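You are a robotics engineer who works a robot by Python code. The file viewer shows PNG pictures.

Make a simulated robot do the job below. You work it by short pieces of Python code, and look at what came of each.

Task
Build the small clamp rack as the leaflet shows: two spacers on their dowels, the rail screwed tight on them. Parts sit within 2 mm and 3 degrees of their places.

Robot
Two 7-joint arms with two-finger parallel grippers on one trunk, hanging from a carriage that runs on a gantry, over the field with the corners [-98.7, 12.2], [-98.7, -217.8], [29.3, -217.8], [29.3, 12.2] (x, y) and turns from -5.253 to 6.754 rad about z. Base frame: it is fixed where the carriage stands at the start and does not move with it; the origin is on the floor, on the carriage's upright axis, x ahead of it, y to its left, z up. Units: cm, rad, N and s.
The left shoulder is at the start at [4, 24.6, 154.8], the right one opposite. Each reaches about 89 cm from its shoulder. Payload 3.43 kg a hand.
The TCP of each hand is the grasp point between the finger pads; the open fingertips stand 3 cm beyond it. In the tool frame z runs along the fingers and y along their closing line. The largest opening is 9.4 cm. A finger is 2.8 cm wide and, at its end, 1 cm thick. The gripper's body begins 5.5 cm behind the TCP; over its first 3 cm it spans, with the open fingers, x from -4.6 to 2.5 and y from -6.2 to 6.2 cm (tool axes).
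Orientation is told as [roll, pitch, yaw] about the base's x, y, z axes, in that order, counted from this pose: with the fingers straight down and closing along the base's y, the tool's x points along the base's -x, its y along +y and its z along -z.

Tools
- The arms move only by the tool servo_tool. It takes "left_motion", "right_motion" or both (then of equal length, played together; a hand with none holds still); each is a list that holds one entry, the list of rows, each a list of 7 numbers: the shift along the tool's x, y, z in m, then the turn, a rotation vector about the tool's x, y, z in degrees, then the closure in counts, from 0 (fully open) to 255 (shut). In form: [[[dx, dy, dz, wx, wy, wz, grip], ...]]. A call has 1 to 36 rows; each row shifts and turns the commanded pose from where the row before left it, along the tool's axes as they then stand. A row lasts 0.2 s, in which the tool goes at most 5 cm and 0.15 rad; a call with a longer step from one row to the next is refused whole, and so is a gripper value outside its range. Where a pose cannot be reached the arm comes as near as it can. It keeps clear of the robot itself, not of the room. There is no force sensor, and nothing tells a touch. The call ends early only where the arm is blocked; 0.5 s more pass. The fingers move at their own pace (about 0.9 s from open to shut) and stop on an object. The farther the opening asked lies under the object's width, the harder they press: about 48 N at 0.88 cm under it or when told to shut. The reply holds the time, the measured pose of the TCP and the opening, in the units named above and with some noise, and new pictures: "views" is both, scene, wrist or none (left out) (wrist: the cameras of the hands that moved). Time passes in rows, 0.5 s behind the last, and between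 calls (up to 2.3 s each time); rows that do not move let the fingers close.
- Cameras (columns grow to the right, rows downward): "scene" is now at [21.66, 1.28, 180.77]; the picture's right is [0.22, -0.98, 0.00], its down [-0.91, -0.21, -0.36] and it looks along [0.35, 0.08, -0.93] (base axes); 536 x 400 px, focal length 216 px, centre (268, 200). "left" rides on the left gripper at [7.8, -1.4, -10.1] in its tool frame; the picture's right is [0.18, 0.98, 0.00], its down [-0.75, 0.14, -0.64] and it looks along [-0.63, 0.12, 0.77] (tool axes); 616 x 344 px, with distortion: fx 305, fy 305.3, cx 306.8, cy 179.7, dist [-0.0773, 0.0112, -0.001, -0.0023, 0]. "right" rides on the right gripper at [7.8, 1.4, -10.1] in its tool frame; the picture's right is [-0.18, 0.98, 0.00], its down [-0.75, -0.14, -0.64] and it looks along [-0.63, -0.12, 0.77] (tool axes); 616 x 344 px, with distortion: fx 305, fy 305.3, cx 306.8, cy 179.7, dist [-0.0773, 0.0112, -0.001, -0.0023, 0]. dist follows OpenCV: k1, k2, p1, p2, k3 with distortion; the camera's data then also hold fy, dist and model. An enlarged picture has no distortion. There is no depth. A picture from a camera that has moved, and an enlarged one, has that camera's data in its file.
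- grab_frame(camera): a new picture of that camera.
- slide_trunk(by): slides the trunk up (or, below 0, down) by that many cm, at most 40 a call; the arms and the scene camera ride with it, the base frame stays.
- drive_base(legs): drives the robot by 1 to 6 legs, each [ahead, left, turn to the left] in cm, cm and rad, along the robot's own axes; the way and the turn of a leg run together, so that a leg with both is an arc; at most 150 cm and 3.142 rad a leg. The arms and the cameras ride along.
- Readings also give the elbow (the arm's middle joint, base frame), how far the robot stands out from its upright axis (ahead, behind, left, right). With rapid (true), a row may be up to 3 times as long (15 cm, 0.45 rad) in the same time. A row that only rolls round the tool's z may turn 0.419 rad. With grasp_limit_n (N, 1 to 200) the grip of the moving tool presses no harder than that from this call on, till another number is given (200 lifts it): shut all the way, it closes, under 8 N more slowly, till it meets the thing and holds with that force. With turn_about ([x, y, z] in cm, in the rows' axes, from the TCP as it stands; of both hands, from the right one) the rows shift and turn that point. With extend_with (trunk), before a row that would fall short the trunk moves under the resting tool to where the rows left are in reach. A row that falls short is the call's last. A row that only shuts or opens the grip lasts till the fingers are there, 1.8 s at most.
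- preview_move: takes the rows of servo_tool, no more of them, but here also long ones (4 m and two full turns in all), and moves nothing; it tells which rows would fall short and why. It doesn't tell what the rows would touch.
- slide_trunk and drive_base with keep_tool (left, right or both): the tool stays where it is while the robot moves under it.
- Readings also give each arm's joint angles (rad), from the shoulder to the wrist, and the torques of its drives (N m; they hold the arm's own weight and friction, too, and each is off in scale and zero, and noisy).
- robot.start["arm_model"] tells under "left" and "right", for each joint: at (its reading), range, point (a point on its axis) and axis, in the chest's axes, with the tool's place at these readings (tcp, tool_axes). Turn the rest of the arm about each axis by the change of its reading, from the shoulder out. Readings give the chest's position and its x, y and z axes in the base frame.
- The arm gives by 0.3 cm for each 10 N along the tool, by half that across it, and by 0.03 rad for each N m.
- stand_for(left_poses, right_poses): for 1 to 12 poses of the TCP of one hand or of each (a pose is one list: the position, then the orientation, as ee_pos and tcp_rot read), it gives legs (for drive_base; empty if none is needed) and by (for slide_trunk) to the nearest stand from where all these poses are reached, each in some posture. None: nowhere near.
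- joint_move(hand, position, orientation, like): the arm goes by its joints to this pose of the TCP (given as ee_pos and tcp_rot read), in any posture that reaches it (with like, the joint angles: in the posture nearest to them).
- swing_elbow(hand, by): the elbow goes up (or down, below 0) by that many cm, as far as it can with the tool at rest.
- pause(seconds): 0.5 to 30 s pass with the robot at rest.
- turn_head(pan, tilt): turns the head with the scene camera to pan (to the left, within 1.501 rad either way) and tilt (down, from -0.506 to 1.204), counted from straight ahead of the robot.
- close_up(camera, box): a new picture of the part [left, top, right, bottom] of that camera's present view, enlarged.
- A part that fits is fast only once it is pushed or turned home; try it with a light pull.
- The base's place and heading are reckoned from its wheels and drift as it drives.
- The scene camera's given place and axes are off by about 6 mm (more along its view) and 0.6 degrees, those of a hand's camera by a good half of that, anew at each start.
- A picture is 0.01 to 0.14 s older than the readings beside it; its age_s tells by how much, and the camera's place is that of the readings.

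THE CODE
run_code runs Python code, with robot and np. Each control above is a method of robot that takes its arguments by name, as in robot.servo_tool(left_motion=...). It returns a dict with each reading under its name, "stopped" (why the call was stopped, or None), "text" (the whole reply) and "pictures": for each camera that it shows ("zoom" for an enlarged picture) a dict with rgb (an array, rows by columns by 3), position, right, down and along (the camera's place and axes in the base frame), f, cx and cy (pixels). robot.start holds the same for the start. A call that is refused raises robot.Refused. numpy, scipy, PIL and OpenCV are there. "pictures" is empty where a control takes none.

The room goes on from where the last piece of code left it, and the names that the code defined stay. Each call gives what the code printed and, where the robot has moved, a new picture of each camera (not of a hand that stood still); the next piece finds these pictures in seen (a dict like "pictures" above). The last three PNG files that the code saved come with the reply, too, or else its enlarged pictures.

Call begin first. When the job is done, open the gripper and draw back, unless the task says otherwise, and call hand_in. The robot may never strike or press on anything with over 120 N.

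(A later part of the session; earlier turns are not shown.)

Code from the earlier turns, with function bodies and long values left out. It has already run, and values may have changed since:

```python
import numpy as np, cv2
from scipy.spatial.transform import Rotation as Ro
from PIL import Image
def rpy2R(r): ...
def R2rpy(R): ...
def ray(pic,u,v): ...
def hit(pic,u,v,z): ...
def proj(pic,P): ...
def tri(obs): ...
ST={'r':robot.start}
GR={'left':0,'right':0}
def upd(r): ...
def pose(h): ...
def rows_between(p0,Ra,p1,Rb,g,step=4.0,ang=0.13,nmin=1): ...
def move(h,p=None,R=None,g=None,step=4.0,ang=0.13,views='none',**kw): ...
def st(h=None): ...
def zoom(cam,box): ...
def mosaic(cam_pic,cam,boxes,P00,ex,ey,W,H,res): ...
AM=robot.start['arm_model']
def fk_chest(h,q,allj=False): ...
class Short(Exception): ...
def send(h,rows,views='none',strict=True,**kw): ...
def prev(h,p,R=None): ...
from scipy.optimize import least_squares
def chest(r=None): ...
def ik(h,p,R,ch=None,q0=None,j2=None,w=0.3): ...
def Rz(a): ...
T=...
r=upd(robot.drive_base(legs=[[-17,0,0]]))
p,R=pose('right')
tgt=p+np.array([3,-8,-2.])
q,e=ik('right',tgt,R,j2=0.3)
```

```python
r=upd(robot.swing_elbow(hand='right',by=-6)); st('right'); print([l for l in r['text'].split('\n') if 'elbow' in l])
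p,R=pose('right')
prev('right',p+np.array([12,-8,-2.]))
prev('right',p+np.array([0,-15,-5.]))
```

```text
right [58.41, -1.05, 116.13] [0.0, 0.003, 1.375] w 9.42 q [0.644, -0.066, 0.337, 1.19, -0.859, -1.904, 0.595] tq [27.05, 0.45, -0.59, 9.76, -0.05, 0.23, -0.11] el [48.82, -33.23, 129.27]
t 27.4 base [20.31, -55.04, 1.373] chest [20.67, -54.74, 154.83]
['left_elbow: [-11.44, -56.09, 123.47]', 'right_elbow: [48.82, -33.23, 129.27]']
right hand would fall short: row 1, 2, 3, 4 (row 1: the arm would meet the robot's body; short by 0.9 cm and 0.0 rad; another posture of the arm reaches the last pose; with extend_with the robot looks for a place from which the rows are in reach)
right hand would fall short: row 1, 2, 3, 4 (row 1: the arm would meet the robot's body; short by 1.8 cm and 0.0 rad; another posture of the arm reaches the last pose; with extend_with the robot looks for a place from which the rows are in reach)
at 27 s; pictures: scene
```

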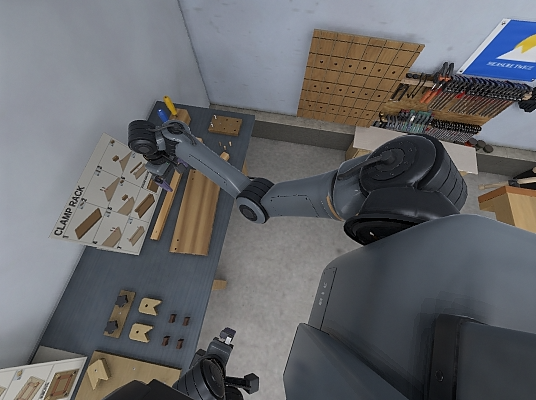

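```python
r=upd(robot.swing_elbow(hand='right',by=-6)); st('right')
p,R=pose('right'); c,C=chest()
for d in [(3,0,0),(-3,0,0),(0,3,0),(0,-3,0),(0,0,3),(0,0,-3),(3,-10,0)]:
    print(d,end=' '); prev('right',p+C@np.array(d,float))
```

```text
right [58.38, -1.03, 116.14] [0.0, 0.001, 1.375] w 9.42 q [0.613, -0.054, 0.271, 1.234, -0.679, -1.888, 0.459] tq [26.95, 1.01, -0.21, 9.3, -0.08, 0.35, -0.09] el [48.97, -33.66, 129.04]
t 28.3 base [20.31, -55.04, 1.373] chest [20.68, -54.72, 154.8]
(3, 0, 0) every row is in reach
(-3, 0, 0) right hand would fall short: row 1 (row 1: the arm would meet the robot's body; short by 2.8 cm and 0.0 rad; another posture of the arm reaches the last pose; with extend_with the robot looks for a place from which the rows are in reach)
(0, 3, 0) every row is in reach
(0, -3, 0) every row is in reach
(0, 0, 3) right hand would fall short: row 1 (row 1: the arm would meet the robot's body; short by 2.8 cm and 0.0 rad; another posture of the arm reaches the last pose; with extend_with the robot looks for a place from which the rows are in reach)
(0, 0, -3) every row is in reach
(3, -10, 0) every row is in reach
at 28 s; pictures: scene
```

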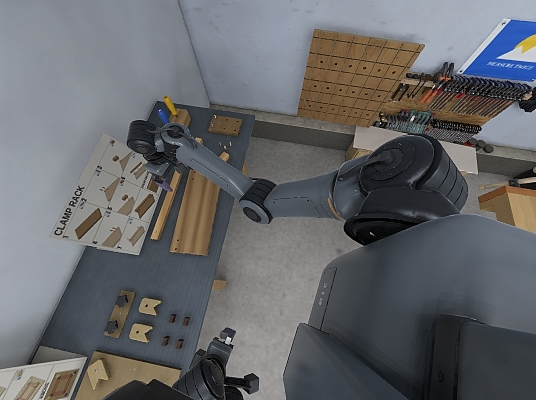

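```python
move('right',[62,-8,108],[0,0,1.375]); 
move('right',[66,-30,106],[0,0,2.3]); 
move('right',[66,-32,107],[0,0,3.2]); st('right')
r=upd(robot.drive_base(legs=[[33,-1,0]])); st()
```

```text
right [66.03, -32.04, 106.98] [-0.005, 0.005, -3.084] w 9.42 q [-0.103, -0.232, 0.712, 2.014, -0.471, -1.801, -2.101] tq [9.12, 3.61, -0.88, 10.53, 0.03, 0.07, -0.04] el [39.59, -55.67, 121.2]
t 34.9 base [20.31, -55.04, 1.373] chest [20.6, -54.82, 154.89]
left [17.89, 1.85, 117.15] [0.002, -0.006, 1.38] w 9.38 q [-0.436, 0.237, -0.464, 2.512, -0.01, -2.012, 0.525] tq [0.75, -0.3, -0.11, 6.86, 0.01, 0.09, -0.04] el [-4.18, -23.81, 123.54]
right [73.21, 0.49, 106.91] [-0.005, 0.004, -3.081] w 9.42 q [-0.105, -0.232, 0.712, 2.014, -0.469, -1.801, -2.098] tq [8.51, 2.37, 0.11, 10.41, 0.0, 0.22, -0.09] el [46.78, -22.93, 121.06]
t 37.2 base [27.75, -22.62, 1.38] chest [28.02, -22.26, 154.69]
at 37 s; pictures: scene, right, left
```

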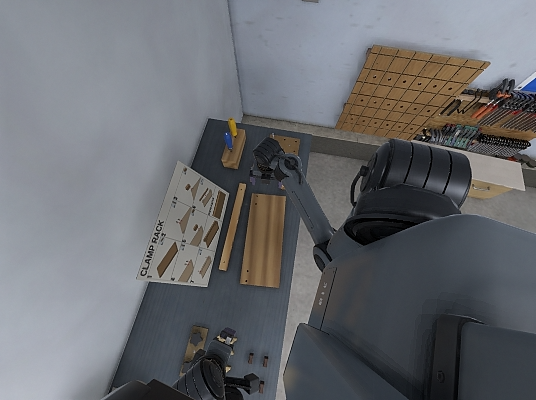

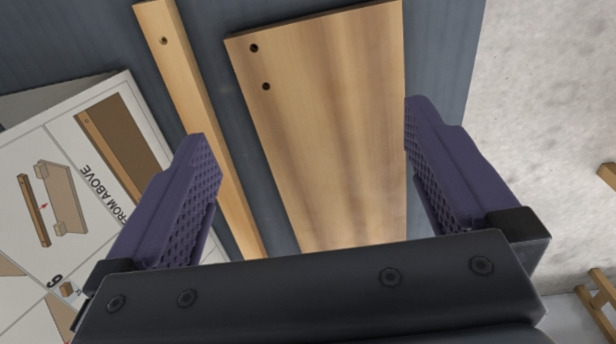

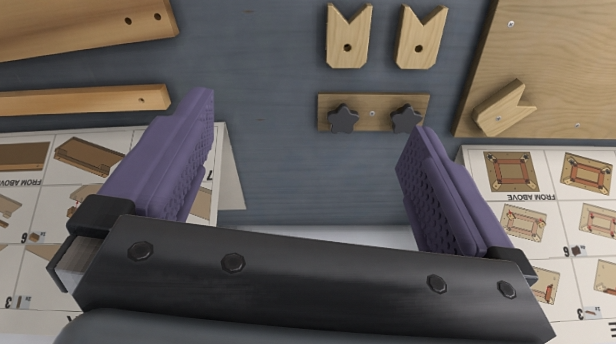

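```python
tgt=np.array([76,2,106.]);Rt=rpy2R([0,0,np.pi+0.08])
for j2 in [-0.1,0,0.1,0.2,0.35,0.5]:
    q,e=ik('right',tgt,Rt,j2=j2,q0=[0,0.2,0.2,1.8,0,-1.7,-1.5]);print(q,round(e,3))
q,e=ik('right',tgt,Rt,j2=0.15,q0=[0,0.2,0.2,1.8,0,-1.7,-1.5])
r=upd(robot.joint_move(hand='right',position=list(map(float,tgt)),orientation=list(map(float,R2rpy(Rt))),like=list(map(float,q)))); print(r['text'])
```

```text
[-0.116 -0.1    0.587  1.926 -0.092 -1.776 -2.344] 0.0
[-0.164 -0.     0.428  1.92   0.328 -1.782 -2.584] 0.0
[-0.178  0.1    0.298  1.898  0.677 -1.806 -2.782] 0.0
[-0.174  0.2    0.183  1.867  0.972 -1.845 -2.944] 0.0
[-0.169  0.242  0.137  1.853  1.083 -1.866 -3.002] 0.001
[-0.169  0.242  0.137  1.853  1.083 -1.866 -3.002] 0.002
clock: 40.2
left_ee_pos: [17.9, 1.9, 117.15]
left_tcp_rot: [0.002, -0.008, 1.38]
left_grip_width: 9.38
left_joint angles: [-0.436, 0.237, -0.464, 2.51, -0.01, -2.011, 0.525]
left_joint torques: [0.63, -0.99, -0.11, 6.87, 0.01, 0.08, -0.02]
left_elbow: [-3.94, -23.81, 123.5]
right_ee_pos: [76.03, 1.9, 105.93]
right_tcp_rot: [0.0, -0.003, -3.062]
right_grip_width: 9.42
right_joint angles: [-0.175, 0.112, 0.284, 1.888, 0.717, -1.808, -2.808]
right_joint torques: [8.28, 6.81, 2.43, 9.76, -0.02, 0.19, -0.2]
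right_elbow: [56.94, -26.59, 121.56]
trunk travel left (down, up): [-78.0, 0.1]
robot x, y, heading: [27.77, -22.57, 1.38]
stands out: [39.3, 15.7, 38.6, 52.9]
chest position: [28.03, -22.21, 154.73]
chest axes: [[0.188, 0.9822, -0.0001], [-0.9822, 0.188, 0.0], [0.0, 0.0001, 1.0]]
head pan, tilt: [-1.199, 1.201]
at 40 s; pictures: scene, right
```

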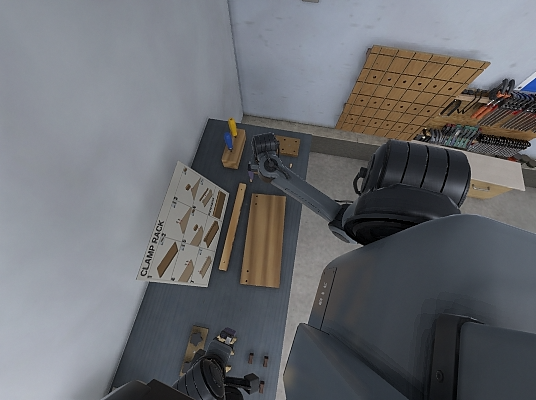

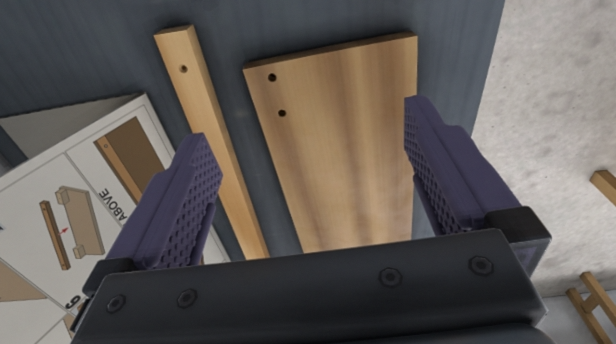

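```python
for i in range(5):
    r=robot.grab_frame(camera='right');p=r['pictures']['right'];print(p['position'],np.round(p['right'],4).tolist(),np.round(p['along'],4).tolist(), list(r.keys()) if i==0 else '')
for i in range(5):
    r=upd(robot.pause(seconds=0.5));print(r['right_ee_pos'],r['right_tcp_rot'],r['right_joint angles'],r['chest position'],r['right_joint torques'])
    p=robot.grab_frame(camera='right')['pictures']['right'];print('   ',p['position'],np.round(p['right'],4).tolist(),np.round(p['along'],4).tolist())
z=zoom('right',[230,60,333,118]);print({a:b for a,b in z.items() if a!='rgb'},z['rgb'].shape)
```

```text
[ 83.84   1.11 115.98] [-0.1036, -0.9946, 0.0009] [-0.6389, 0.0659, -0.7665] ['stopped', 'text', 'taken', 'pictures']
[ 83.84   1.11 115.98] [-0.1036, -0.9946, 0.0009] [-0.6389, 0.0659, -0.7665] 
[ 83.84   1.11 115.98] [-0.1036, -0.9946, 0.0009] [-0.6389, 0.0659, -0.7665] 
[ 83.84   1.11 115.98] [-0.1036, -0.9946, 0.0009] [-0.6389, 0.0659, -0.7665] 
[ 83.84   1.11 115.98] [-0.1036, -0.9946, 0.0009] [-0.6389, 0.0659, -0.7665] 
[76.03, 1.9, 105.93] [0.0, -0.003, -3.062] [-0.175, 0.112, 0.284, 1.888, 0.717, -1.808, -2.808] [28.04, -22.21, 154.73] [8.64, 8.03, 1.83, 10.26, -0.05, 0.1, -0.07]
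    [ 83.84   1.11 115.98] [-0.1038, -0.9946, 0.001] [-0.6389, 0.0659, -0.7665]
[76.04, 1.9, 105.94] [0.0, -0.003, -3.062] [-0.175, 0.112, 0.284, 1.888, 0.717, -1.808, -2.808] [28.04, -22.21, 154.73] [8.35, 7.74, 2.4, 9.92, -0.04, 0.2, -0.19]
    [ 83.84   1.11 115.99] [-0.1038, -0.9946, 0.001] [-0.6388, 0.0659, -0.7666]
[76.04, 1.9, 105.94] [0.0, -0.003, -3.062] [-0.175, 0.112, 0.284, 1.888, 0.717, -1.808, -2.808] [28.04, -22.21, 154.73] [8.65, 7.32, 1.66, 10.71, 0.02, 0.14, -0.09]
    [ 83.85   1.11 115.99] [-0.1038, -0.9946, 0.001] [-0.6388, 0.0659, -0.7666]
[76.04, 1.9, 105.94] [0.0, -0.003, -3.062] [-0.175, 0.112, 0.284, 1.888, 0.717, -1.808, -2.808] [28.04, -22.21, 154.73] [8.25, 7.5, 2.68, 10.33, -0.05, 0.13, -0.15]
    [ 83.84   1.11 115.99] [-0.1038, -0.9946, 0.001] [-0.6388, 0.0659, -0.7666]
[76.04, 1.9, 105.94] [0.0, -0.003, -3.062] [-0.175, 0.112, 0.284, 1.888, 0.717, -1.808, -2.808] [28.04, -22.21, 154.73] [9.15, 7.33, 2.31, 9.49, 0.03, 0.27, -0.14]
    [ 83.84   1.11 115.99] [-0.1038, -0.9946, 0.001] [-0.6388, 0.0659, -0.7666]
{'position': array([ 83.84,   1.11, 115.99]), 'right': array([-0.104, -0.995,  0.001]), 'down': array([-0.762,  0.08 ,  0.642]), 'along': array([-0.639,  0.066, -0.767]), 'f': 1776.0, 'cx': 456.7, 'cy': 706.5, 'age_s': 0.029} (346, 616, 3)
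at 43 s; pictures: scene, 078_zoom.png
```

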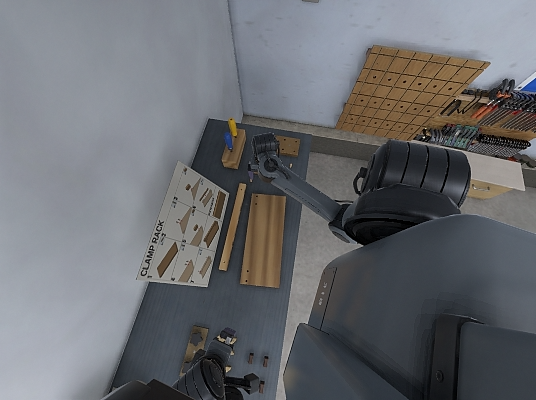

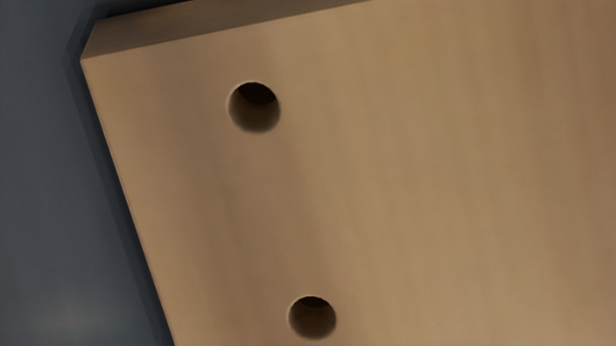

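```python
def camT(p): # camera rotation (columns right,down,along) and position
    R=np.stack([p['right'],p['down'],p['along']],1);U,_,Vt=np.linalg.svd(R);return U@Vt,np.array(p['position'],float)
# nominal mount from the readings
pic=robot.grab_frame(camera='right')['pictures']['right']
Rc,pc=camT(pic);p,R=pose('right')
print(R.T@(pc-p));print(R.T@Rc)
Rc0,pc0=camT(robot.start['pictures']['right']);R_=rpy2R(robot.start['right_tcp_rot']);print(R_.T@(pc0-robot.start['right_ee_pos']));print(R_.T@Rc0)
def zat(cam,P,full=None,k=6.0):
    full=full or robot.grab_frame(camera=cam)['pictures'][cam]
    u,v=proj(cor(full,cam),P);H,W=full['rgb'].shape[:2];w,h=W/k,H/k
    u=np.clip(u,w/2,W-w/2);v=np.clip(v,h/2,H-h/2)
    return zoom(cam,[round(u-w/2),round(v-h/2),round(u+w/2),round(v+h/2)])
CAL={'right':np.zeros(6),'left':np.zeros(6),'scene':np.zeros(6)}
def cor(pic,cam='right',c=None):
    c=CAL[cam] if c is None else c
    R,p=camT(pic);q=dict(pic);q['position']=p+R@c[:3];R2=R@Ro.from_rotvec(c[3:6]).as_matrix()
    q['right'],q['down'],q['along']=R2.T;return q
H4=hit(z,254,106,88.7);H3=hit(z,312,317,88.7);print(H3,H4)
VIEWS=[]
def view(tag,pts,cam='right',k=6.0):
    full=robot.grab_frame(camera=cam)['pictures'][cam]
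    d={'tag':tag,'full':full,'r':ST['r'],'z':{n:zat(cam,P,full,k) for n,P in pts.items()}}
    VIEWS.append(d);return d
mid=(H3+H4)/2
for yaw,dz,off in [(3.1,11,(0,0)),(2.4,14,(0,-2)),(1.6,9,(0,0)),(0.8,13,(1,-1)),(0.08,8,(0,0)),(0.08,15,(-3,3)),(-0.5,11,(0,0))]:
    move('right',mid+[off[0],off[1],dz],[0,0,yaw]);upd(robot.pause(seconds=0.5));st('right')
    view('cal',{'H3':H3,'H4':H4})
def sheet(ims,cols,name,s=0.5):
    ims=[cv2.resize(i,None,fx=s,fy=s,interpolation=cv2.INTER_AREA) if s!=1 else i for i in ims]
    h=max(i.shape[0] for i in ims);w=max(i.shape[1] for i in ims);rows=-(-len(ims)//cols)
    out=np.zeros((rows*h,cols*w,3),np.uint8)
    for n,i in enumerate(ims): out[n//cols*h:n//cols*h+i.shape[0],n%cols*w:n%cols*w+i.shape[1]]=i
    Image.fromarray(out).save(name)
sheet([v['z'][n]['rgb'] for v in VIEWS for n in ['H3','H4']],4,'a.png')
```

```text
[  7.682   1.408 -10.073]
[[-0.183 -0.755 -0.629]
 [ 0.983 -0.141 -0.116]
 [-0.    -0.64   0.768]]
[  7.632   1.632 -10.14 ]
[[-0.183 -0.754 -0.631]
 [ 0.983 -0.141 -0.117]
 [-0.    -0.642  0.767]]
[69.912  5.    88.7  ] [73.599  5.335 88.7  ]
right [71.66, 5.23, 99.66] [0.002, 0.001, 3.106] w 9.42 q [-0.126, -0.002, 0.229, 1.721, 0.66, -1.607, -2.609] tq [9.72, 4.14, 1.28, 10.55, 0.03, 0.12, -0.18] el [53.2, -24.23, 120.74]
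t 44.3 base [27.77, -22.57, 1.38] chest [27.8, -22.41, 154.71]
right [71.74, 3.23, 102.89] [0.003, -0.003, 2.395] w 9.42 q [-0.178, 0.112, 0.12, 1.831, 0.941, -1.733, -2.049] tq [8.98, 6.47, 2.45, 9.89, -0.04, 0.15, -0.15] el [56.53, -26.56, 121.12]
t 46.4 base [27.69, -22.7, 1.381] chest [27.81, -22.41, 154.71]
right [71.74, 5.34, 97.67] [-0.002, -0.005, 1.604] w 9.42 q [0.0, -0.068, 0.258, 1.566, 1.199, -1.501, -1.679] tq [11.3, 3.8, -0.59, 9.84, -0.06, 0.12, -0.16] el [51.91, -19.51, 120.9]
t 48.7 base [27.69, -22.7, 1.381] chest [27.82, -22.35, 154.8]
right [72.93, 4.12, 101.69] [-0.006, 0.003, 0.792] w 9.42 q [-0.098, 0.14, 0.082, 1.71, 1.199, -1.726, -0.674] tq [10.91, 5.73, 1.76, 10.65, -0.03, 0.18, -0.23] el [57.69, -24.34, 121.09]
t 50.9 base [27.69, -22.7, 1.381] chest [27.9, -22.29, 154.79]
right [71.82, 5.2, 96.85] [0.003, 0.0, 0.087] w 9.42 q [0.031, -0.117, 0.323, 1.538, 1.22, -1.443, -0.243] tq [12.34, 2.95, 0.23, 9.89, -0.06, 0.03, -0.01] el [50.66, -18.48, 120.93]
t 53.0 base [27.69, -22.7, 1.381] chest [27.92, -22.31, 154.59]
right [68.73, 8.33, 103.7] [0.003, 0.001, 0.077] w 9.42 q [-0.047, 0.213, -0.12, 1.735, 1.175, -1.794, 0.272] tq [12.5, 4.04, 1.86, 9.68, 0.0, 0.1, -0.17] el [59.84, -22.9, 121.39]
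t 54.5 base [27.69, -22.7, 1.381] chest [27.95, -22.41, 154.78]
right [71.66, 4.78, 99.66] [0.002, 0.0, -0.502] w 9.42 q [-0.061, 0.049, 0.122, 1.644, 1.22, -1.628, 0.545] tq [11.35, 4.94, 1.09, 9.59, -0.05, 0.07, -0.24] el [55.16, -22.26, 121.04]
t 56.3 base [27.69, -22.7, 1.381] chest [27.95, -22.41, 154.75]
at 56 s; pictures: scene, right, a.png
```

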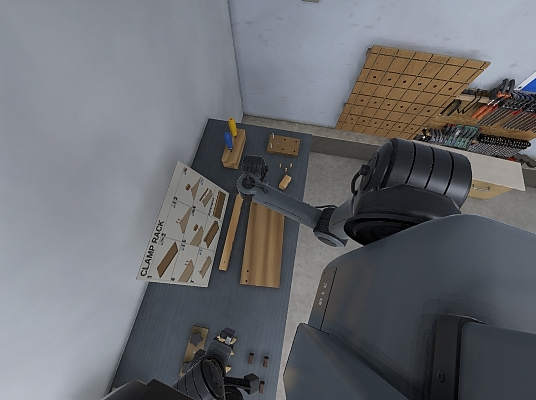

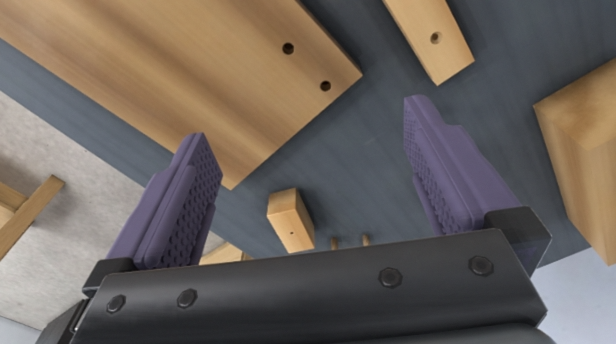

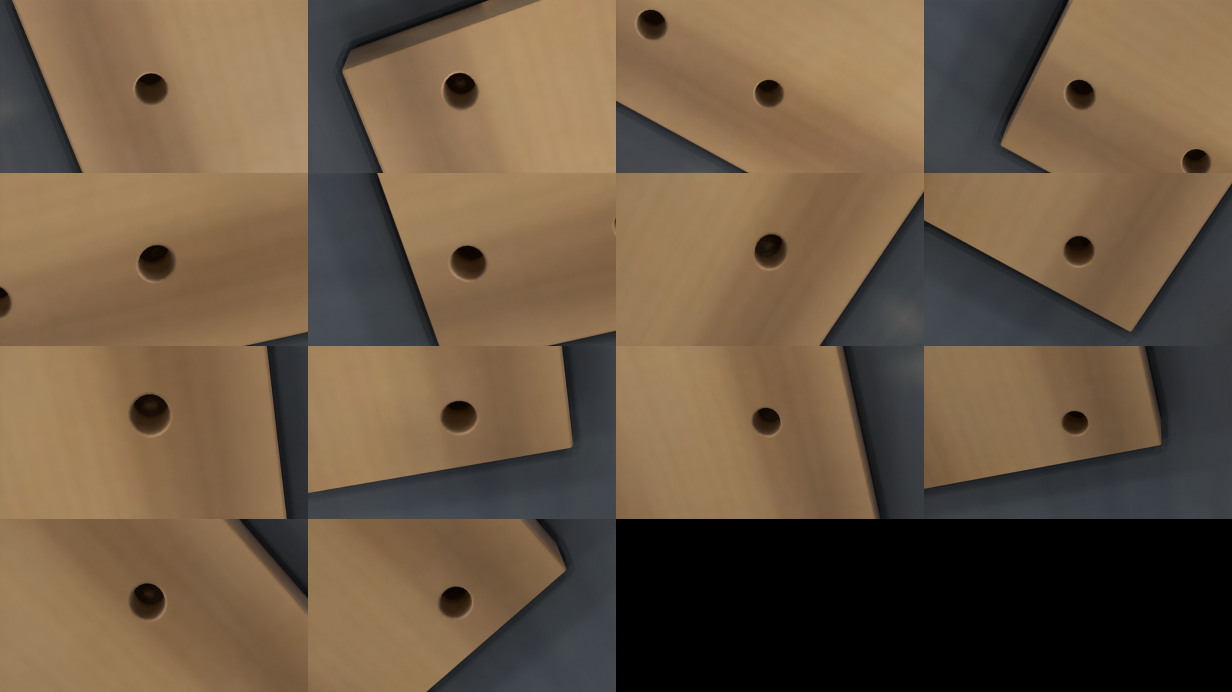

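```python
from scipy import ndimage as ndi
def rect(z,P,half=1.0,res=0.01,cam='right',ex=(1,0,0),ey=(0,-1,0),c=None,hy=None):
    zc=cor(z,cam,c);n=int(half/res);m=int((hy or half)/res);xs,ys=np.meshgrid(np.arange(-n,n+1),np.arange(-m,m+1))
    Q=np.array(P)+xs[...,None]*res*np.array(ex)+ys[...,None]*res*np.array(ey)
    uv=proj(zc,Q.reshape(-1,3)).reshape(2*m+1,2*n+1,2).astype(np.float32)
    return cv2.remap(z['rgb'],uv[...,0],uv[...,1],cv2.INTER_CUBIC)
def circfit(x,y):
    w=np.ones(len(x))
    for it in range(8):
        A=np.stack([2*x,2*y,np.ones(len(x))],1);s=np.linalg.lstsq(A*w[:,None],(x*x+y*y)*w,rcond=None)[0]
        r=np.sqrt(s[2]+s[0]**2+s[1]**2);e=np.hypot(x-s[0],y-s[1])-r
        w=1/np.sqrt(1+(e/(1.5*np.median(abs(e))+1e-3))**2)
    return s[0],s[1],r,np.median(abs(e))
def hole(z,P,cam='right',r0=0.42,half=1.2,frac=0.75,show=None):
    im=rect(z,P,half,0.01,cam);g=ndi.gaussian_filter(im[...,0].astype(float),1.0);n=g.shape[0]//2
    bg=np.percentile(g,70);m=g<0.6*bg;lab,k=ndi.label(m)
    best=min(range(1,k+1),key=lambda i:np.hypot(*(np.array(ndi.center_of_mass(lab==i))-n))+(1e3 if (lab==i).sum()<0.25*np.pi*(r0*100)**2 else 0))
    cy,cx=ndi.center_of_mass(lab==best)
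    for it in range(2):
        xs=[];ys=[]
        for a in np.linspace(0,2*np.pi,90,endpoint=False):
            rr=np.arange(r0*50,r0*150,0.25);v=ndi.map_coordinates(g,[cy+rr*np.sin(a),cx+rr*np.cos(a)],order=1)
            b=np.median(v[-int(r0*80):]);i=np.where(v<frac*b)[0]
            if len(i): xs.append(cx+rr[i[-1]]*np.cos(a));ys.append(cy+rr[i[-1]]*np.sin(a))
        cx,cy,r,e=circfit(np.array(xs),np.array(ys))
    Q=np.array(P)+[(cx-n)*0.01,-(cy-n)*0.01,0]
    if show is not None:
        im=im.copy();cv2.circle(im,(int(cx*16),int(cy*16)),int(r*16),(0,255,0),1,cv2.LINE_AA,4);show.append(im)
    return Q,proj(cor(z,cam),Q),r*0.01,e*0.01
OBS=[];sh=[]
for v in VIEWS:
    for n,P in [('H3',H3),('H4',H4)]:
        Q,uv,r,e=hole(v['z'][n],P,show=sh);OBS.append((n,v['z'][n],uv));print(n,Q,round(r,3),round(e,4))
sheet(sh,7,'a.png',1)
def calib(OBS,P0,cam='right',prior=True):
    names=list(P0)
    def f(x):
        e=[]
        for n,z,uv in OBS:
            P=x[6+3*names.index(n):][:3];zc=cor(z,cam,x[:6]);d=np.linalg.norm(P-zc['position'])
            e+=list((proj(zc,P)-uv)/z['f']*d/0.02)
        e+=list(x[:3]/0.3)+list(x[3:6]/0.006)
        return np.array(e)
    s=least_squares(f,np.r_[CAL[cam],np.concatenate([P0[n] for n in names])],x_scale='jac')
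    cov=np.linalg.inv(s.jac.T@s.jac)
    return s.x[:6],{n:s.x[6+3*i:9+3*i] for i,n in enumerate(names)},s.fun[:-6].reshape(-1,2)*0.02,np.sqrt(np.diag(cov))
c,PP,res,sd=calib(OBS,{'H3':H3,'H4':H4});print(c,PP,sd);print(res)
for v in VIEWS:
    Rc,pc=camT(v['full']);R=rpy2R(v['r']['right_tcp_rot']);p=np.array(v['r']['right_ee_pos']);print(R.T@(pc-p),Ro.from_matrix((R.T@Rc)@(R_.T@Rc0).T).as_rotvec())
```

```text
H3 [69.887  5.051 88.7  ] 0.404 0.0041
H4 [73.535  5.379 88.7  ] 0.402 0.0039
H3 [69.816  5.105 88.7  ] 0.402 0.0048
H4 [73.5   5.45 88.7 ] 0.4 0.0053
H3 [69.811  5.035 88.7  ] 0.394 0.0038
H4 [73.478  5.374 88.7  ] 0.391 0.0051
H3 [69.664  4.863 88.7  ] 0.393 0.0036
H4 [73.34   5.194 88.7  ] 0.389 0.0062
H3 [69.509  4.961 88.7  ] 0.392 0.0057
H4 [73.166  5.294 88.7  ] 0.389 0.0072
H3 [69.521  4.941 88.7  ] 0.397 0.0071
H4 [73.215  5.277 88.7  ] 0.396 0.0071
H3 [69.695  4.943 88.7  ] 0.398 0.0054
H4 [73.387  5.278 88.7  ] 0.398 0.0053
[-0.045  0.542 -0.672 -0.002  0.007 -0.001] {'H3': array([69.685,  5.023, 89.414]), 'H4': array([73.389,  5.377, 89.431])} [0.047 0.197 0.226 0.002 0.002 0.003 0.011 0.01  0.311 0.011 0.009 0.312]
[[-0.037  0.093]
 [-0.048  0.087]
 [ 0.031 -0.081]
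 [ 0.032 -0.083]
 [ 0.03  -0.103]
 [ 0.008 -0.091]
 [ 0.001  0.066]
 [ 0.004  0.068]
 [ 0.016  0.112]
 [ 0.014  0.114]
 [ 0.004  0.059]
 [-0.002  0.046]
 [-0.028 -0.145]
 [-0.026 -0.136]]
[ 7.817  1.483 -9.949] [-0.     0.     0.002]
[  7.729   1.407 -10.079] [ 0.004  0.    -0.   ]
[  7.806   1.432 -10.052] [ 0.002 -0.     0.001]
[  7.897   1.477 -10.015] [-0.002 -0.001  0.   ]
[  7.998   1.44  -10.036] [ 0.    -0.002  0.003]
[  7.867   1.409 -10.018] [ 0.002 -0.001  0.002]
[  7.797   1.569 -10.147] [ 0.001 -0.006  0.002]
at 56 s; pictures: a.png
```

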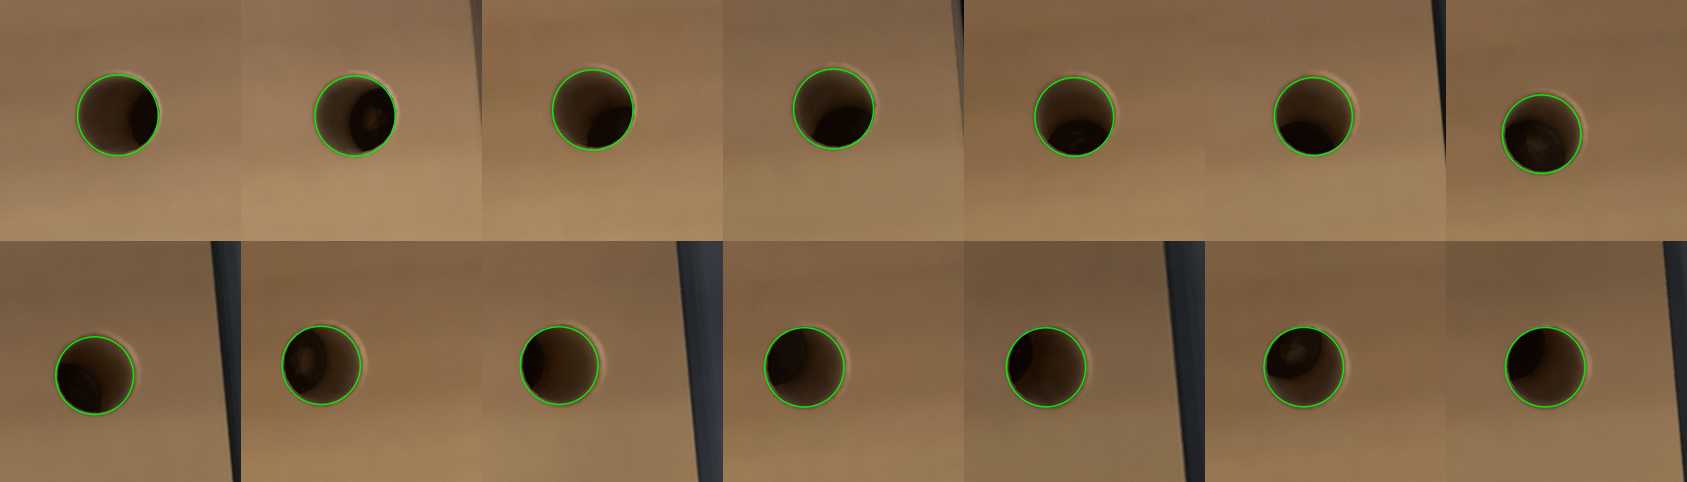

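```python
move('right',[62,-3,100],[0,0,0.09]); st('right')
def tcp_pt(h,v):
    p,R=pose(h);return p+R@np.array(v,float)
FV=[]
for g in [0,128,200,255]:
    move('right',g=g) if False else send('right',[[0,0,0,0,0,0,g]])
    upd(robot.pause(seconds=0.5))
    w=ST['r']['right_grip_width'];full=robot.grab_frame(camera='right')['pictures']['right']
    FV.append((w,ST['r'],full,[zat('right',tcp_pt('right',[0,s*w/2,2.3]),full,4.0) for s in (-1,1)]));print(g,w)
sheet([z['rgb'] for f in FV for z in f[3]],2,'a.png',1)
```

```text
right [62.11, -3.01, 100.01] [0.001, -0.002, 0.093] w 9.42 q [-0.419, 0.012, -0.056, 1.984, 1.073, -1.555, 0.271] tq [3.66, 0.72, 0.83, 10.29, -0.05, -0.01, -0.06] el [51.3, -33.69, 122.5]
t 57.8 base [27.69, -22.69, 1.381] chest [27.95, -22.4, 154.75]
0 9.42
128 4.7
200 1.98
255 0.0
at 63 s; pictures: scene, right, a.png
```

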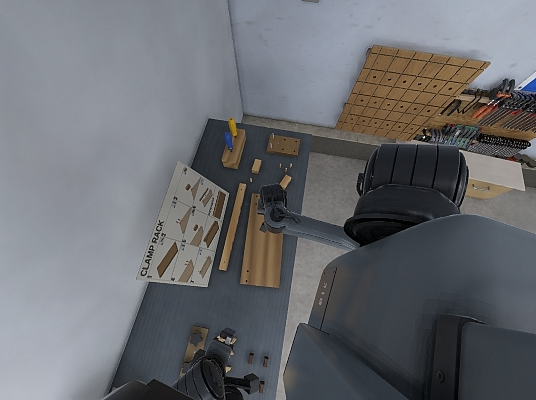

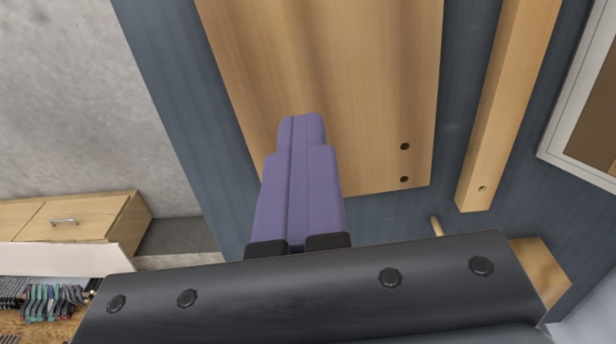

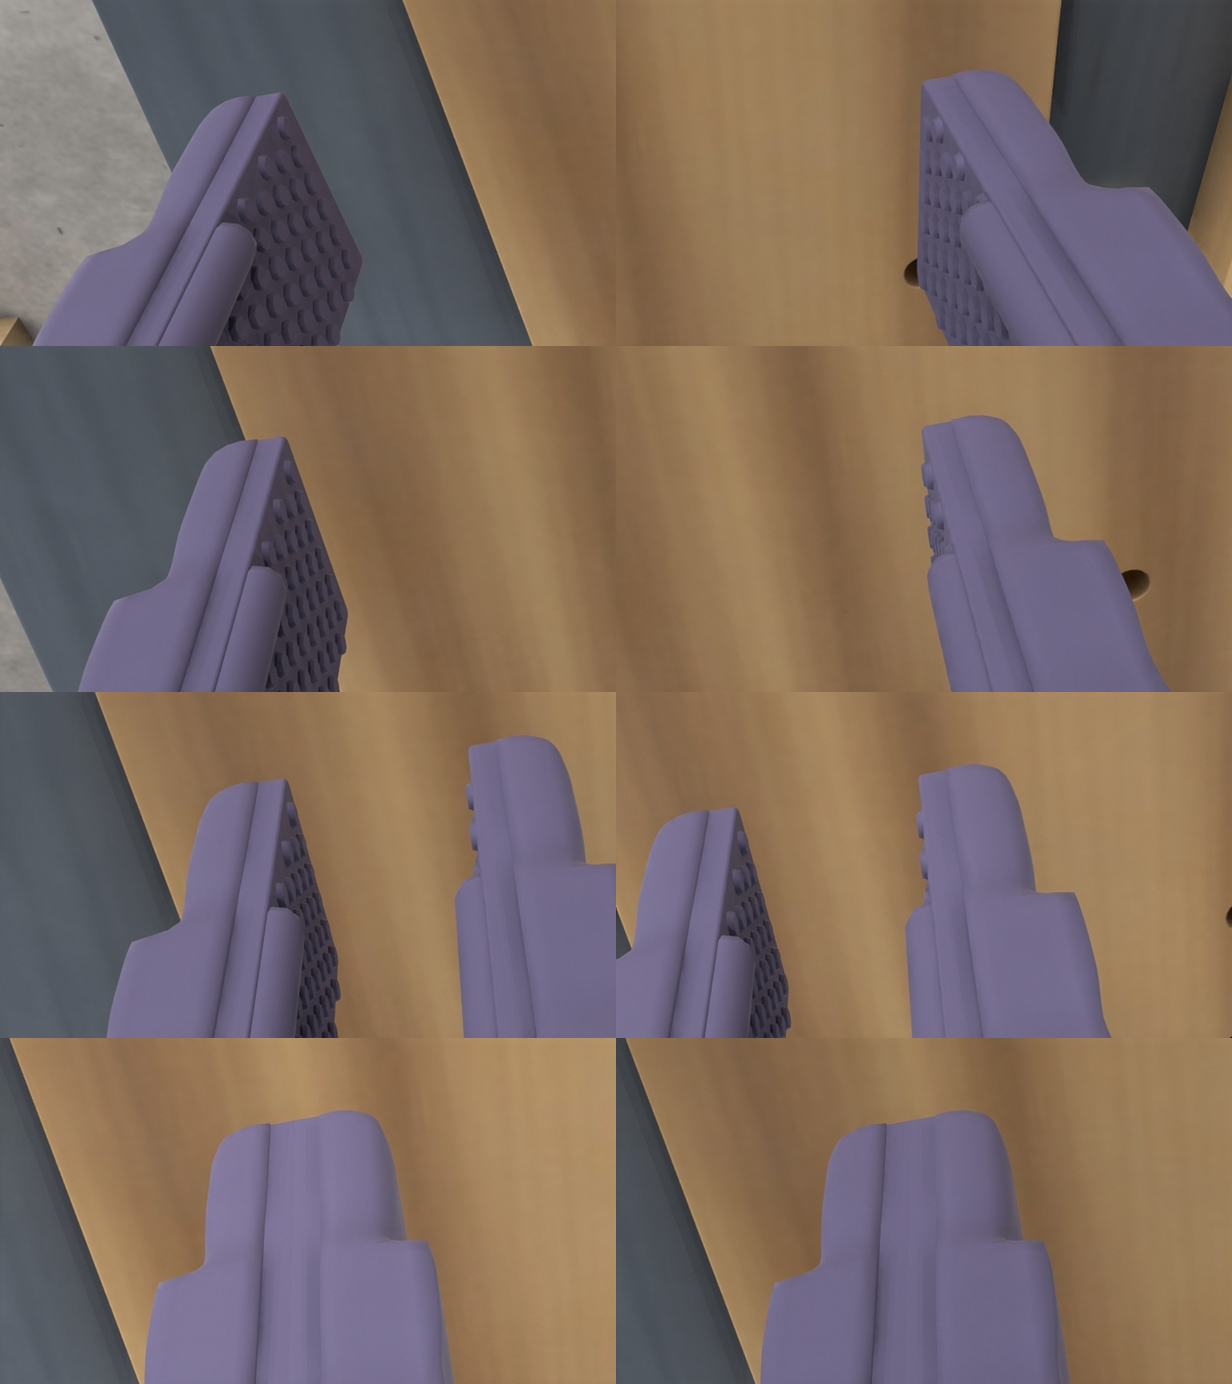

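```python
# nominal mount (camera in tool frame)
MR={'right':np.array([[-0.1827,-0.7545,-0.6304],[0.9832,-0.1402,-0.1171],[0,-0.6412,0.7674]]),'left':np.array([[0.1827,-0.7545,-0.6304],[0.9832,0.1402,0.1171],[0,-0.6412,0.7674]])}
for k in MR:
    U,_,Vt=np.linalg.svd(MR[k]);MR[k]=U@Vt
MP={'right':np.array([7.8,1.45,-10.07]),'left':np.array([7.8,-1.45,-10.07])}
def intool(z,cam='right',c=None):
    q=dict(z);q['position']=MP[cam];q['right'],q['down'],q['along']=MR[cam].T;return cor(q,cam,c)
ob={'Ln':[(0,0,283,93),(1,0,286,91),(2,0,286,88)],'Lf':[(0,0,362,261),(1,0,347,266),(2,0,337,268)],'Rn':[(0,1,306,80),(1,1,306,81),(2,1,303,84)]}
for n,o in ob.items():
    s=-1 if n[0]=='L' else 1;L=[]
    for i,j,u,v in o:
        z=intool(FV[i][3][j]);z['position']=z['position']-np.array([0,s*FV[i][0]/2,0]);L.append((z,u,v))
    print(n,tri(L))
for a in [(0,0),(0,1),(1,0)]:
    pass
for i in range(3):
    print(FV[i][0],hit(intool(FV[i][3][0]),*ob['Ln'][i][2:],3.0),hit(intool(FV[i][3][1]),*ob['Rn'][i][2:],3.0),hit(intool(FV[i][3][0]),*ob['Lf'][i][2:],3.0))
```

```text
Ln (array([ 1.179, -0.197,  2.729]), [0.006133610166571908, 0.008219309148518424, 0.004831704038077816])
Lf (array([-1.533, -0.185,  2.722]), [0.01640430437094951, 0.014821661361618192, 0.001956877130025393])
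Rn (array([1.225, 0.008, 2.732]), [0.025267574202261035, 0.008454611106278457, 0.01720266179000335])
9.42 [ 1.032 -5.046  3.   ] [1.116 4.784 3.   ] [-1.756 -5.038  3.   ]
4.7 [ 1.043 -2.624  3.   ] [1.078 2.375 3.   ] [-1.717 -2.617  3.   ]
1.98 [ 1.04  -1.248  3.   ] [1.067 0.99  3.   ] [-1.734 -1.233  3.   ]
at 63 s; pictures: none, as the robot has not moved
```

```python
FOBS=[]
for n,o in ob.items():
    s=-1 if n[0]=='L' else 1
    for i,j,u,v in o: FOBS.append((FV[i][3][j],s,1 if n[1]=='n' else -1,FV[i][0],np.array([u,v])))
def calib2(OBS,P0,cam='right',FOBS=FOBS):
    names=list(P0);keys=sorted({tuple(z['position']) for n,z,uv in OBS});N=len(names)
    def f(x):
        e=[];c=x[:6];hw,gap=x[6:8];P=x[8:8+3*N].reshape(-1,3);V=x[8+3*N:].reshape(-1,6)
        for n,z,uv in OBS:
            zc=cor(z,cam,c+V[keys.index(tuple(z['position']))]);Q=P[names.index(n)];d=np.linalg.norm(Q-zc['position'])
            e+=list((proj(zc,Q)-uv)/z['f']*d/0.01)
        for z,s,sx,w,uv in FOBS:
            e+=list((proj(intool(z,cam,c),[sx*hw,s*(w/2+gap),3.0])-uv)/2.0)
        e+=list((V[:,:3]/0.06).ravel())+list((V[:,3:]/0.002).ravel())+list(c[:3]/0.3)+list(c[3:]/0.005)
        return np.array(e)
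    s=least_squares(f,np.r_[CAL[cam],1.36,0.1,np.concatenate([P0[n] for n in names]),np.zeros(6*len(keys))],x_scale='jac')
    sd=np.sqrt(np.diag(np.linalg.inv(s.jac.T@s.jac)))
    print('c',s.x[:3],s.x[3:6].round(4).tolist(),'sd',sd[:3],sd[3:6].round(4).tolist(),'hw,gap',s.x[6:8],'cost',2*s.cost,len(s.fun)-len(s.x))
    return s.x[:6],{n:s.x[8+3*i:11+3*i] for i,n in enumerate(names)},s.x[8+3*N:].reshape(-1,6)
c,PP,V=calib2(OBS,{'H3':H3,'H4':H4});print(PP,np.linalg.norm(PP['H3']-PP['H4']));print(V)
CAL['right']=c;H3,H4=PP['H3'],PP['H4']
CMD={h:pose(h) for h in ['left','right']}
def send(h,rows,views='none',strict=True,**kw):
    r=None
    for i in range(0,len(rows),36):
        last=i+36>=len(rows);part=rows[i:i+36]
        k=dict(kw); k[h+'_motion']=[part]
        if last and views!='none': k['views']=views
        r=upd(robot.servo_tool(**k)); GR[h]=part[-1][6]
        p,R=CMD[h];ta=np.array(kw.get('turn_about',[0,0,0]),float)
        for w in part:
            q=p+R@ta+R@np.array(w[:3])*100;R=R@Ro.from_rotvec(np.radians(w[3:6])).as_matrix();p=q-R@ta
        CMD[h]=(p,R)
        bad=[l for l in r['text'].split('\n') if 'out of reach' in l or 'short' in l or 'blocked' in l]
        if bad or r.get('stopped'):
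            CMD[h]=pose(h);print('!!',bad,r.get('stopped'))
            if strict: raise Short(str(bad))
            break
    return r
def asR(R): return rpy2R(R) if np.array(R).shape==(3,) else np.array(R)
def move(h,p=None,R=None,g=None,step=4.0,ang=0.13,views='none',settle=0,**kw):
    p0,Ra=CMD[h]
    p=p0 if p is None else np.array(p,float)
    R=Ra if R is None else asR(R)
    g=GR[h] if g is None else g
    return send(h,rows_between(p0,Ra,p,R,g,step,ang)+[[0,0,0,0,0,0,int(g)]]*settle,views,**kw)
def rel(h,d,**kw): return move(h,CMD[h][0]+np.array(d,float),**kw)
def grip(h,g,**kw): return send(h,[[0,0,0,0,0,0,int(g)]],**kw)
def dev(h):
    p,R=pose(h);pc,Rc=CMD[h];return p-pc,Ro.from_matrix(R@Rc.T).as_rotvec()
def cw(w): return int(round(255*(1-w/9.4)))
def pic(cam='right'): return robot.grab_frame(camera=cam)['pictures'][cam]
grip('right',0)
SV=[]
for p in [(80,8,104),(88,-4,103),(99,3,106)]:
    move('right',p,[0,0,0.09],settle=2);print(dev('right'));SV.append(pic())
sheet([s['rgb'] for s in SV],2,'a.png',1)
```

```text
c [ 0.028 -0.316  0.098] [-0.0008, 0.0011, 0.0059] sd [0.047 0.057 0.076] [0.0037, 0.0029, 0.0023] hw,gap [1.361 0.101] cost 17.489939944223007 38
{'H3': array([69.642,  5.038, 87.806]), 'H4': array([73.423,  5.364, 87.823])} 3.795327487359278
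[[ 0.041  0.025  0.019 -0.001  0.001  0.001]
 [ 0.007  0.054  0.027 -0.001 -0.     0.   ]
 [-0.021 -0.075 -0.006  0.002 -0.001 -0.   ]
 [-0.016  0.044  0.005 -0.001 -0.    -0.   ]
 [ 0.012 -0.062 -0.03   0.002  0.    -0.   ]
 [ 0.036 -0.032 -0.008  0.001  0.001  0.   ]
 [-0.03   0.06   0.004 -0.002 -0.    -0.   ]]
(array([-0.18,  0.2 , -0.08]), array([-0.   , -0.   ,  0.001]))
(array([-0.36, -0.34, -0.06]), array([0.001, 0.   , 0.001]))
(array([-0.21,  0.2 , -0.17]), array([-0.   ,  0.   ,  0.001]))
at 69 s; pictures: scene, right, a.png
```

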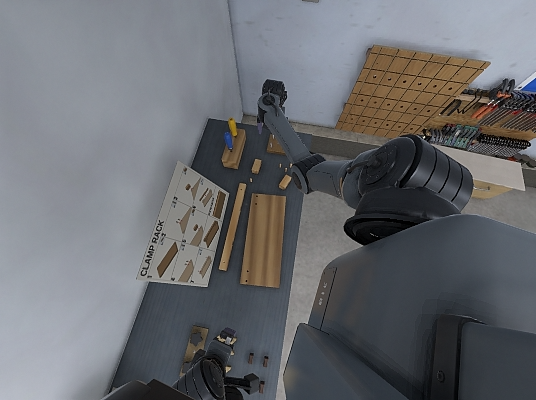

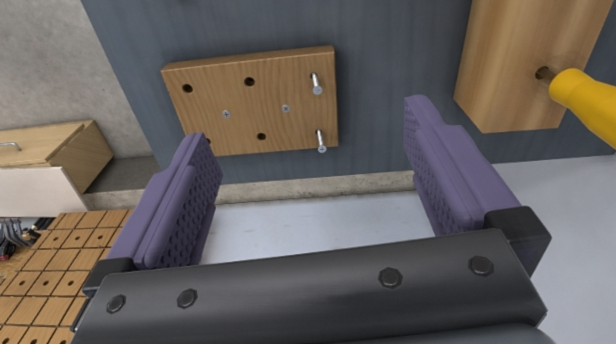

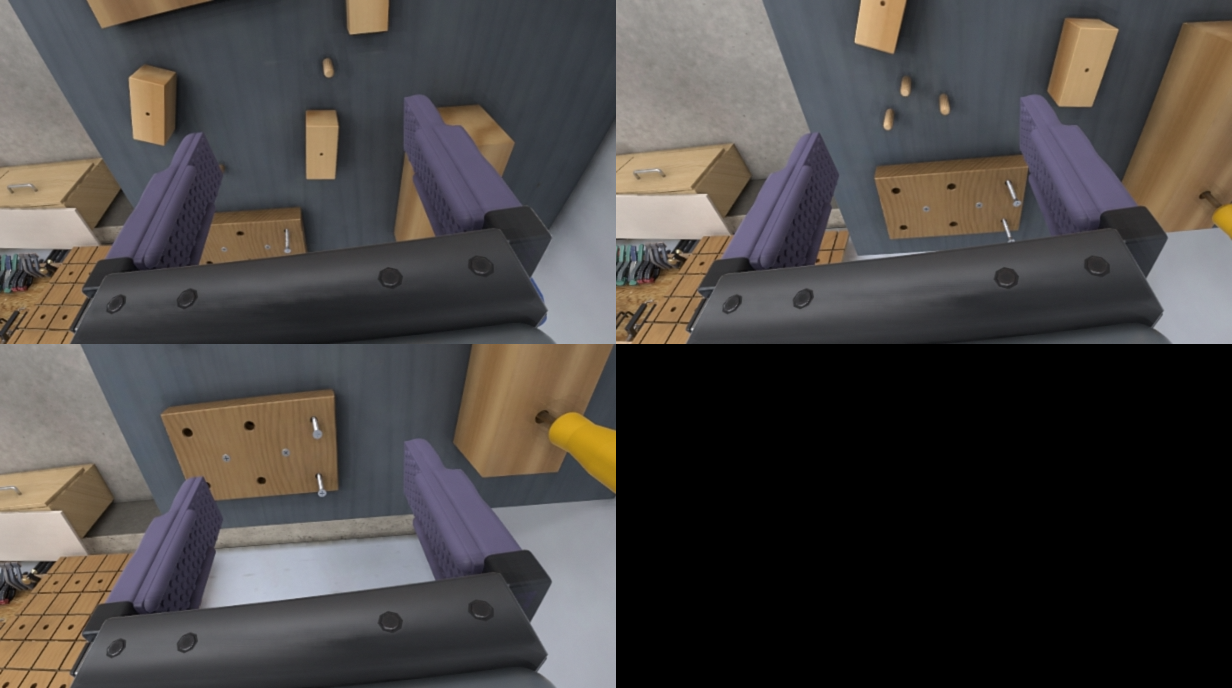

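```python
zs1=zoom('right',[265,55,368,113]);zs2=zoom('right',[268,110,371,168]);zs3=zoom('right',[500,50,603,108])
print(tri([(cor(SV[2]),317,90),(cor(SV[1]),1017-616,202),(cor(SV[0]),287.5,249)]))
print(tri([(cor(SV[2]),314,76),(cor(SV[1]),1009-616,184),(cor(SV[0]),286,231)]))
print(tri([(cor(SV[2]),187,88),(cor(SV[1]),896-616,190)]))
print(tri([(cor(SV[2]),543,73),(cor(SV[1]),1206-616,196)]))
print('sp1',tri([(cor(SV[0]),321,154),(cor(SV[1]),1087-616,70)]))
print('sp2',tri([(cor(SV[0]),147.5,114),(cor(SV[1]),882.5-616,3)]))
```

```text
(array([101.425,   3.953,  91.147]), [0.041717371856085345, 0.08037007770871361, 0.08425887602386602])
(array([101.197,   3.724,  88.547]), [0.035887478564769086, 0.1162126672351451, 0.1462015126158137])
(array([101.136,  -8.237,  88.353]), [0.04559576067125919, 0.04559576067126005])
(array([100.509,  21.555,  93.444]), [0.04056748393480371, 0.040567483934809634])
sp1 (array([89.205,  8.887, 89.324]), [0.07433771657343642, 0.07433771657339872])
sp2 (array([83.174, -6.354, 89.324]), [0.06314633641300348, 0.0631463364129869])
at 69 s; pictures: 147_zoom.png, 148_zoom.png, 149_zoom.png
```

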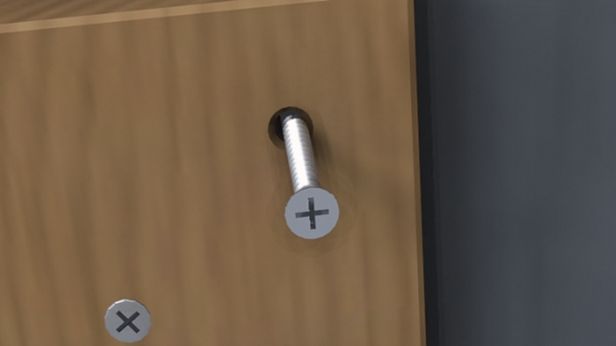

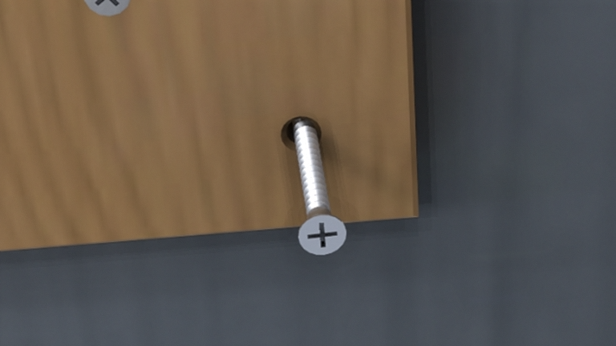

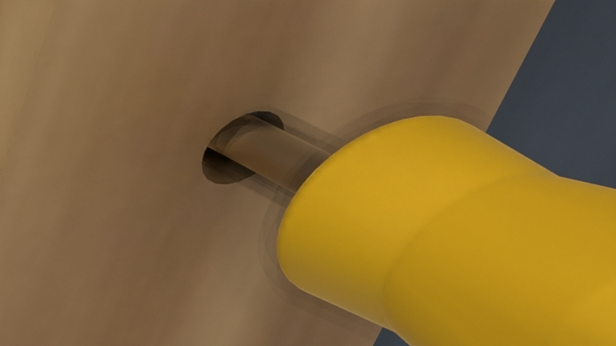

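```python
ZT=86.0
for n,s,uv in [('A',0,(327,62)),('B',1,(943-616,97)),('C',1,(906-616,79)),('D',1,(889-616,112))]: print(n,hit(cor(SV[s]),*uv,ZT))
DA=hit(cor(SV[0]),327,62,ZT)
move('right',[88,0,106],[0,0,0.09])
move('right',DA+[-3,0,13],[0,0,0.09],settle=2);print(dev('right'));za=zat('right',DA+[0,0,1.5])
move('right',DA+[0,-3,14],[0,0,1.4],settle=2);print(dev('right'));zb=zat('right',DA+[0,0,1.5])
```

```text
A [81.351 10.087 86.   ]
B [92.111 -2.515 86.   ]
C [90.046 -5.727 86.   ]
D [93.134 -7.792 86.   ]
(array([-0.451,  0.333, -0.05 ]), array([-0.001,  0.003,  0.001]))
(array([-0.021,  0.133, -0.14 ]), array([-0.004, -0.002,  0.   ]))
at 74 s; pictures: scene, right, 153_zoom.png, 156_zoom.png
```

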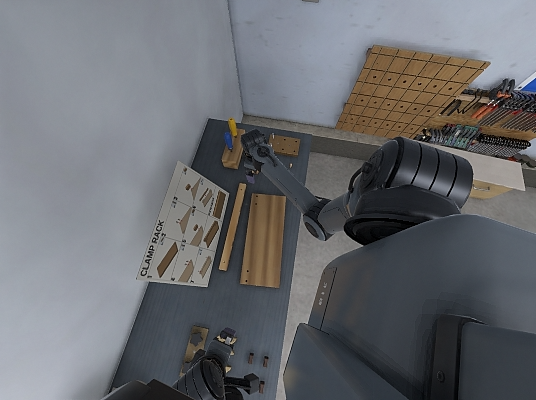

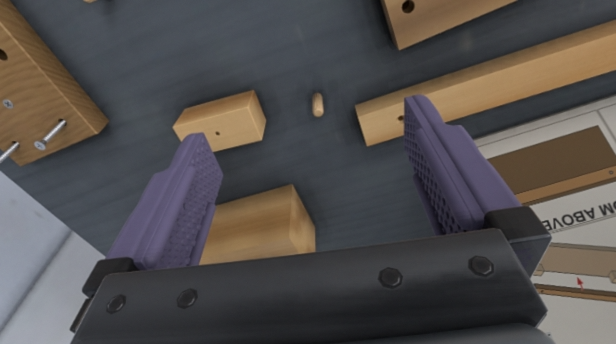

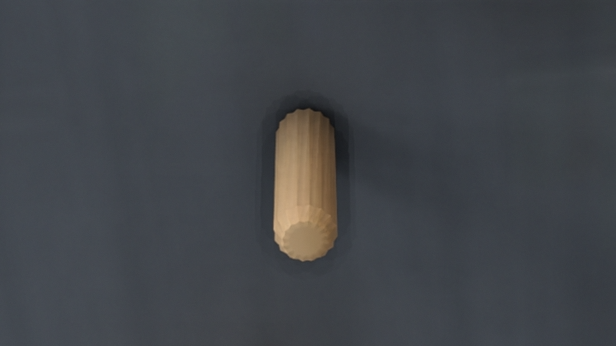

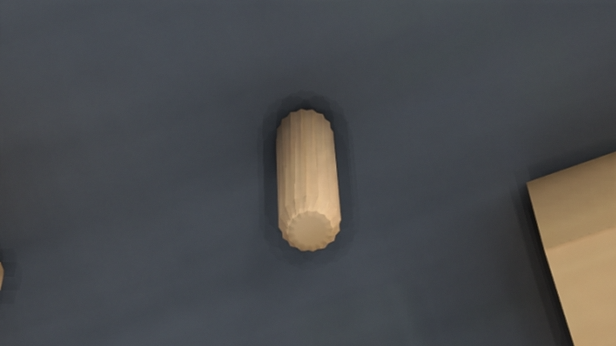

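```python
print(tri([(cor(za),306,240),(cor(zb),310,231)]))
def woodmask(z,seed):
    im=ndi.gaussian_filter(z['rgb'].astype(float),(0.7,0.7,0));m=(im[...,0]-im[...,2])>18
    lab,k=ndi.label(m);ys,xs=np.nonzero(m);i=np.argmin(np.hypot(xs-seed[0],ys-seed[1]));return lab==lab[ys[i],xs[i]]
ANG=np.linspace(0,2*np.pi,36,endpoint=False);DIRS=np.stack([np.cos(ANG),np.sin(ANG)],1)
def support(m):
    ys,xs=np.nonzero(m);return (np.stack([xs,ys],1)@DIRS.T).max(0)+0.3
def dowel_pts(B,L=3.0,r=0.4,ax=(0,0,1),ch=0.15,cr=0.1):
    ax=np.array(ax,float);ax/=np.linalg.norm(ax);e1=np.cross(ax,[0,1,0.]);e1/=np.linalg.norm(e1);e2=np.cross(ax,e1)
    a=np.linspace(0,2*np.pi,64,endpoint=False);c=np.cos(a)[:,None]*e1+np.sin(a)[:,None]*e2
    return np.concatenate([np.array(B)+h*ax+rr*c for h,rr in [(0,r-cr),(ch,r),(L-ch,r),(L,r-cr)]])
S_=[(cor(z),support(woodmask(z,(308,173)))) for z in (za,zb)]
s=least_squares(lambda x:np.concatenate([(proj(z,dowel_pts(x[:3],x[3],x[4]))@DIRS.T).max(0)-su for z,su in S_]),[*DA,3,0.4]);print(s.x,np.abs(s.fun).mean())
for z,su in S_:
    s=least_squares(lambda x:(proj(z,dowel_pts([x[0],x[1],86.0],x[2],x[3]))@DIRS.T).max(0)-su,[*DA[:2],3,0.4]);print(s.x,np.abs(s.fun).mean())
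```

```text
(array([81.331, 10.058, 89.181]), [0.021932910891575595, 0.0219329108916148])
[81.321 10.039 86.288  2.893  0.39 ] 1.3131093808037455
[81.491 10.038  2.924  0.394] 0.26825189529388516
[81.335 10.146  2.931  0.395] 0.39760683986006967
at 74 s; pictures: none, as the robot has not moved
```

```python
DA=np.array([81.37,10.08,86.15])
CMD['left']=pose('left')
move('left',[8,-2,112],[0,0,1.38]);st('left')
move('right',[70,3,100],[0,0,0.09])
move('right',[36,2,97],[0,0,0.09],settle=2);st('right');print(dev('right'))
u=(H4-H3)/np.linalg.norm(H4-H3);H1=H4-u*38.0;H2=H1+u*3.8
f=pic();print(proj(cor(f),[H1,H2]))
```

```text
!! ['left hand out of reach, approached as far as the arm can: row 1 (row 1: joint 4, 6 at its end (1 is at the shoulder); short by 4.0 cm and 0.0 rad)'] None
Traceback (most recent call last):
  File "code27", line 3, in <module>
    move('left',[8,-2,112],[0,0,1.38]);st('left')
    ~~~~^^^^^^^^^^^^^^^^^^^^^^^^^^^^^^
  File "code23", line 47, in move
    return send(h,rows_between(p0,Ra,p,R,g,step,ang)+[[0,0,0,0,0,0,int(g)]]*settle,views,**kw)
  File "code23", line 38, in send
    if strict: raise Short(str(bad))
               ^^^^^^^^^^^^^^^^^^^^^
Short: ['left hand out of reach, approached as far as the arm can: row 1 (row 1: joint 4, 6 at its end (1 is at the shoulder); short by 4.0 cm and 0.0 rad)']
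at 75 s; pictures: scene
```

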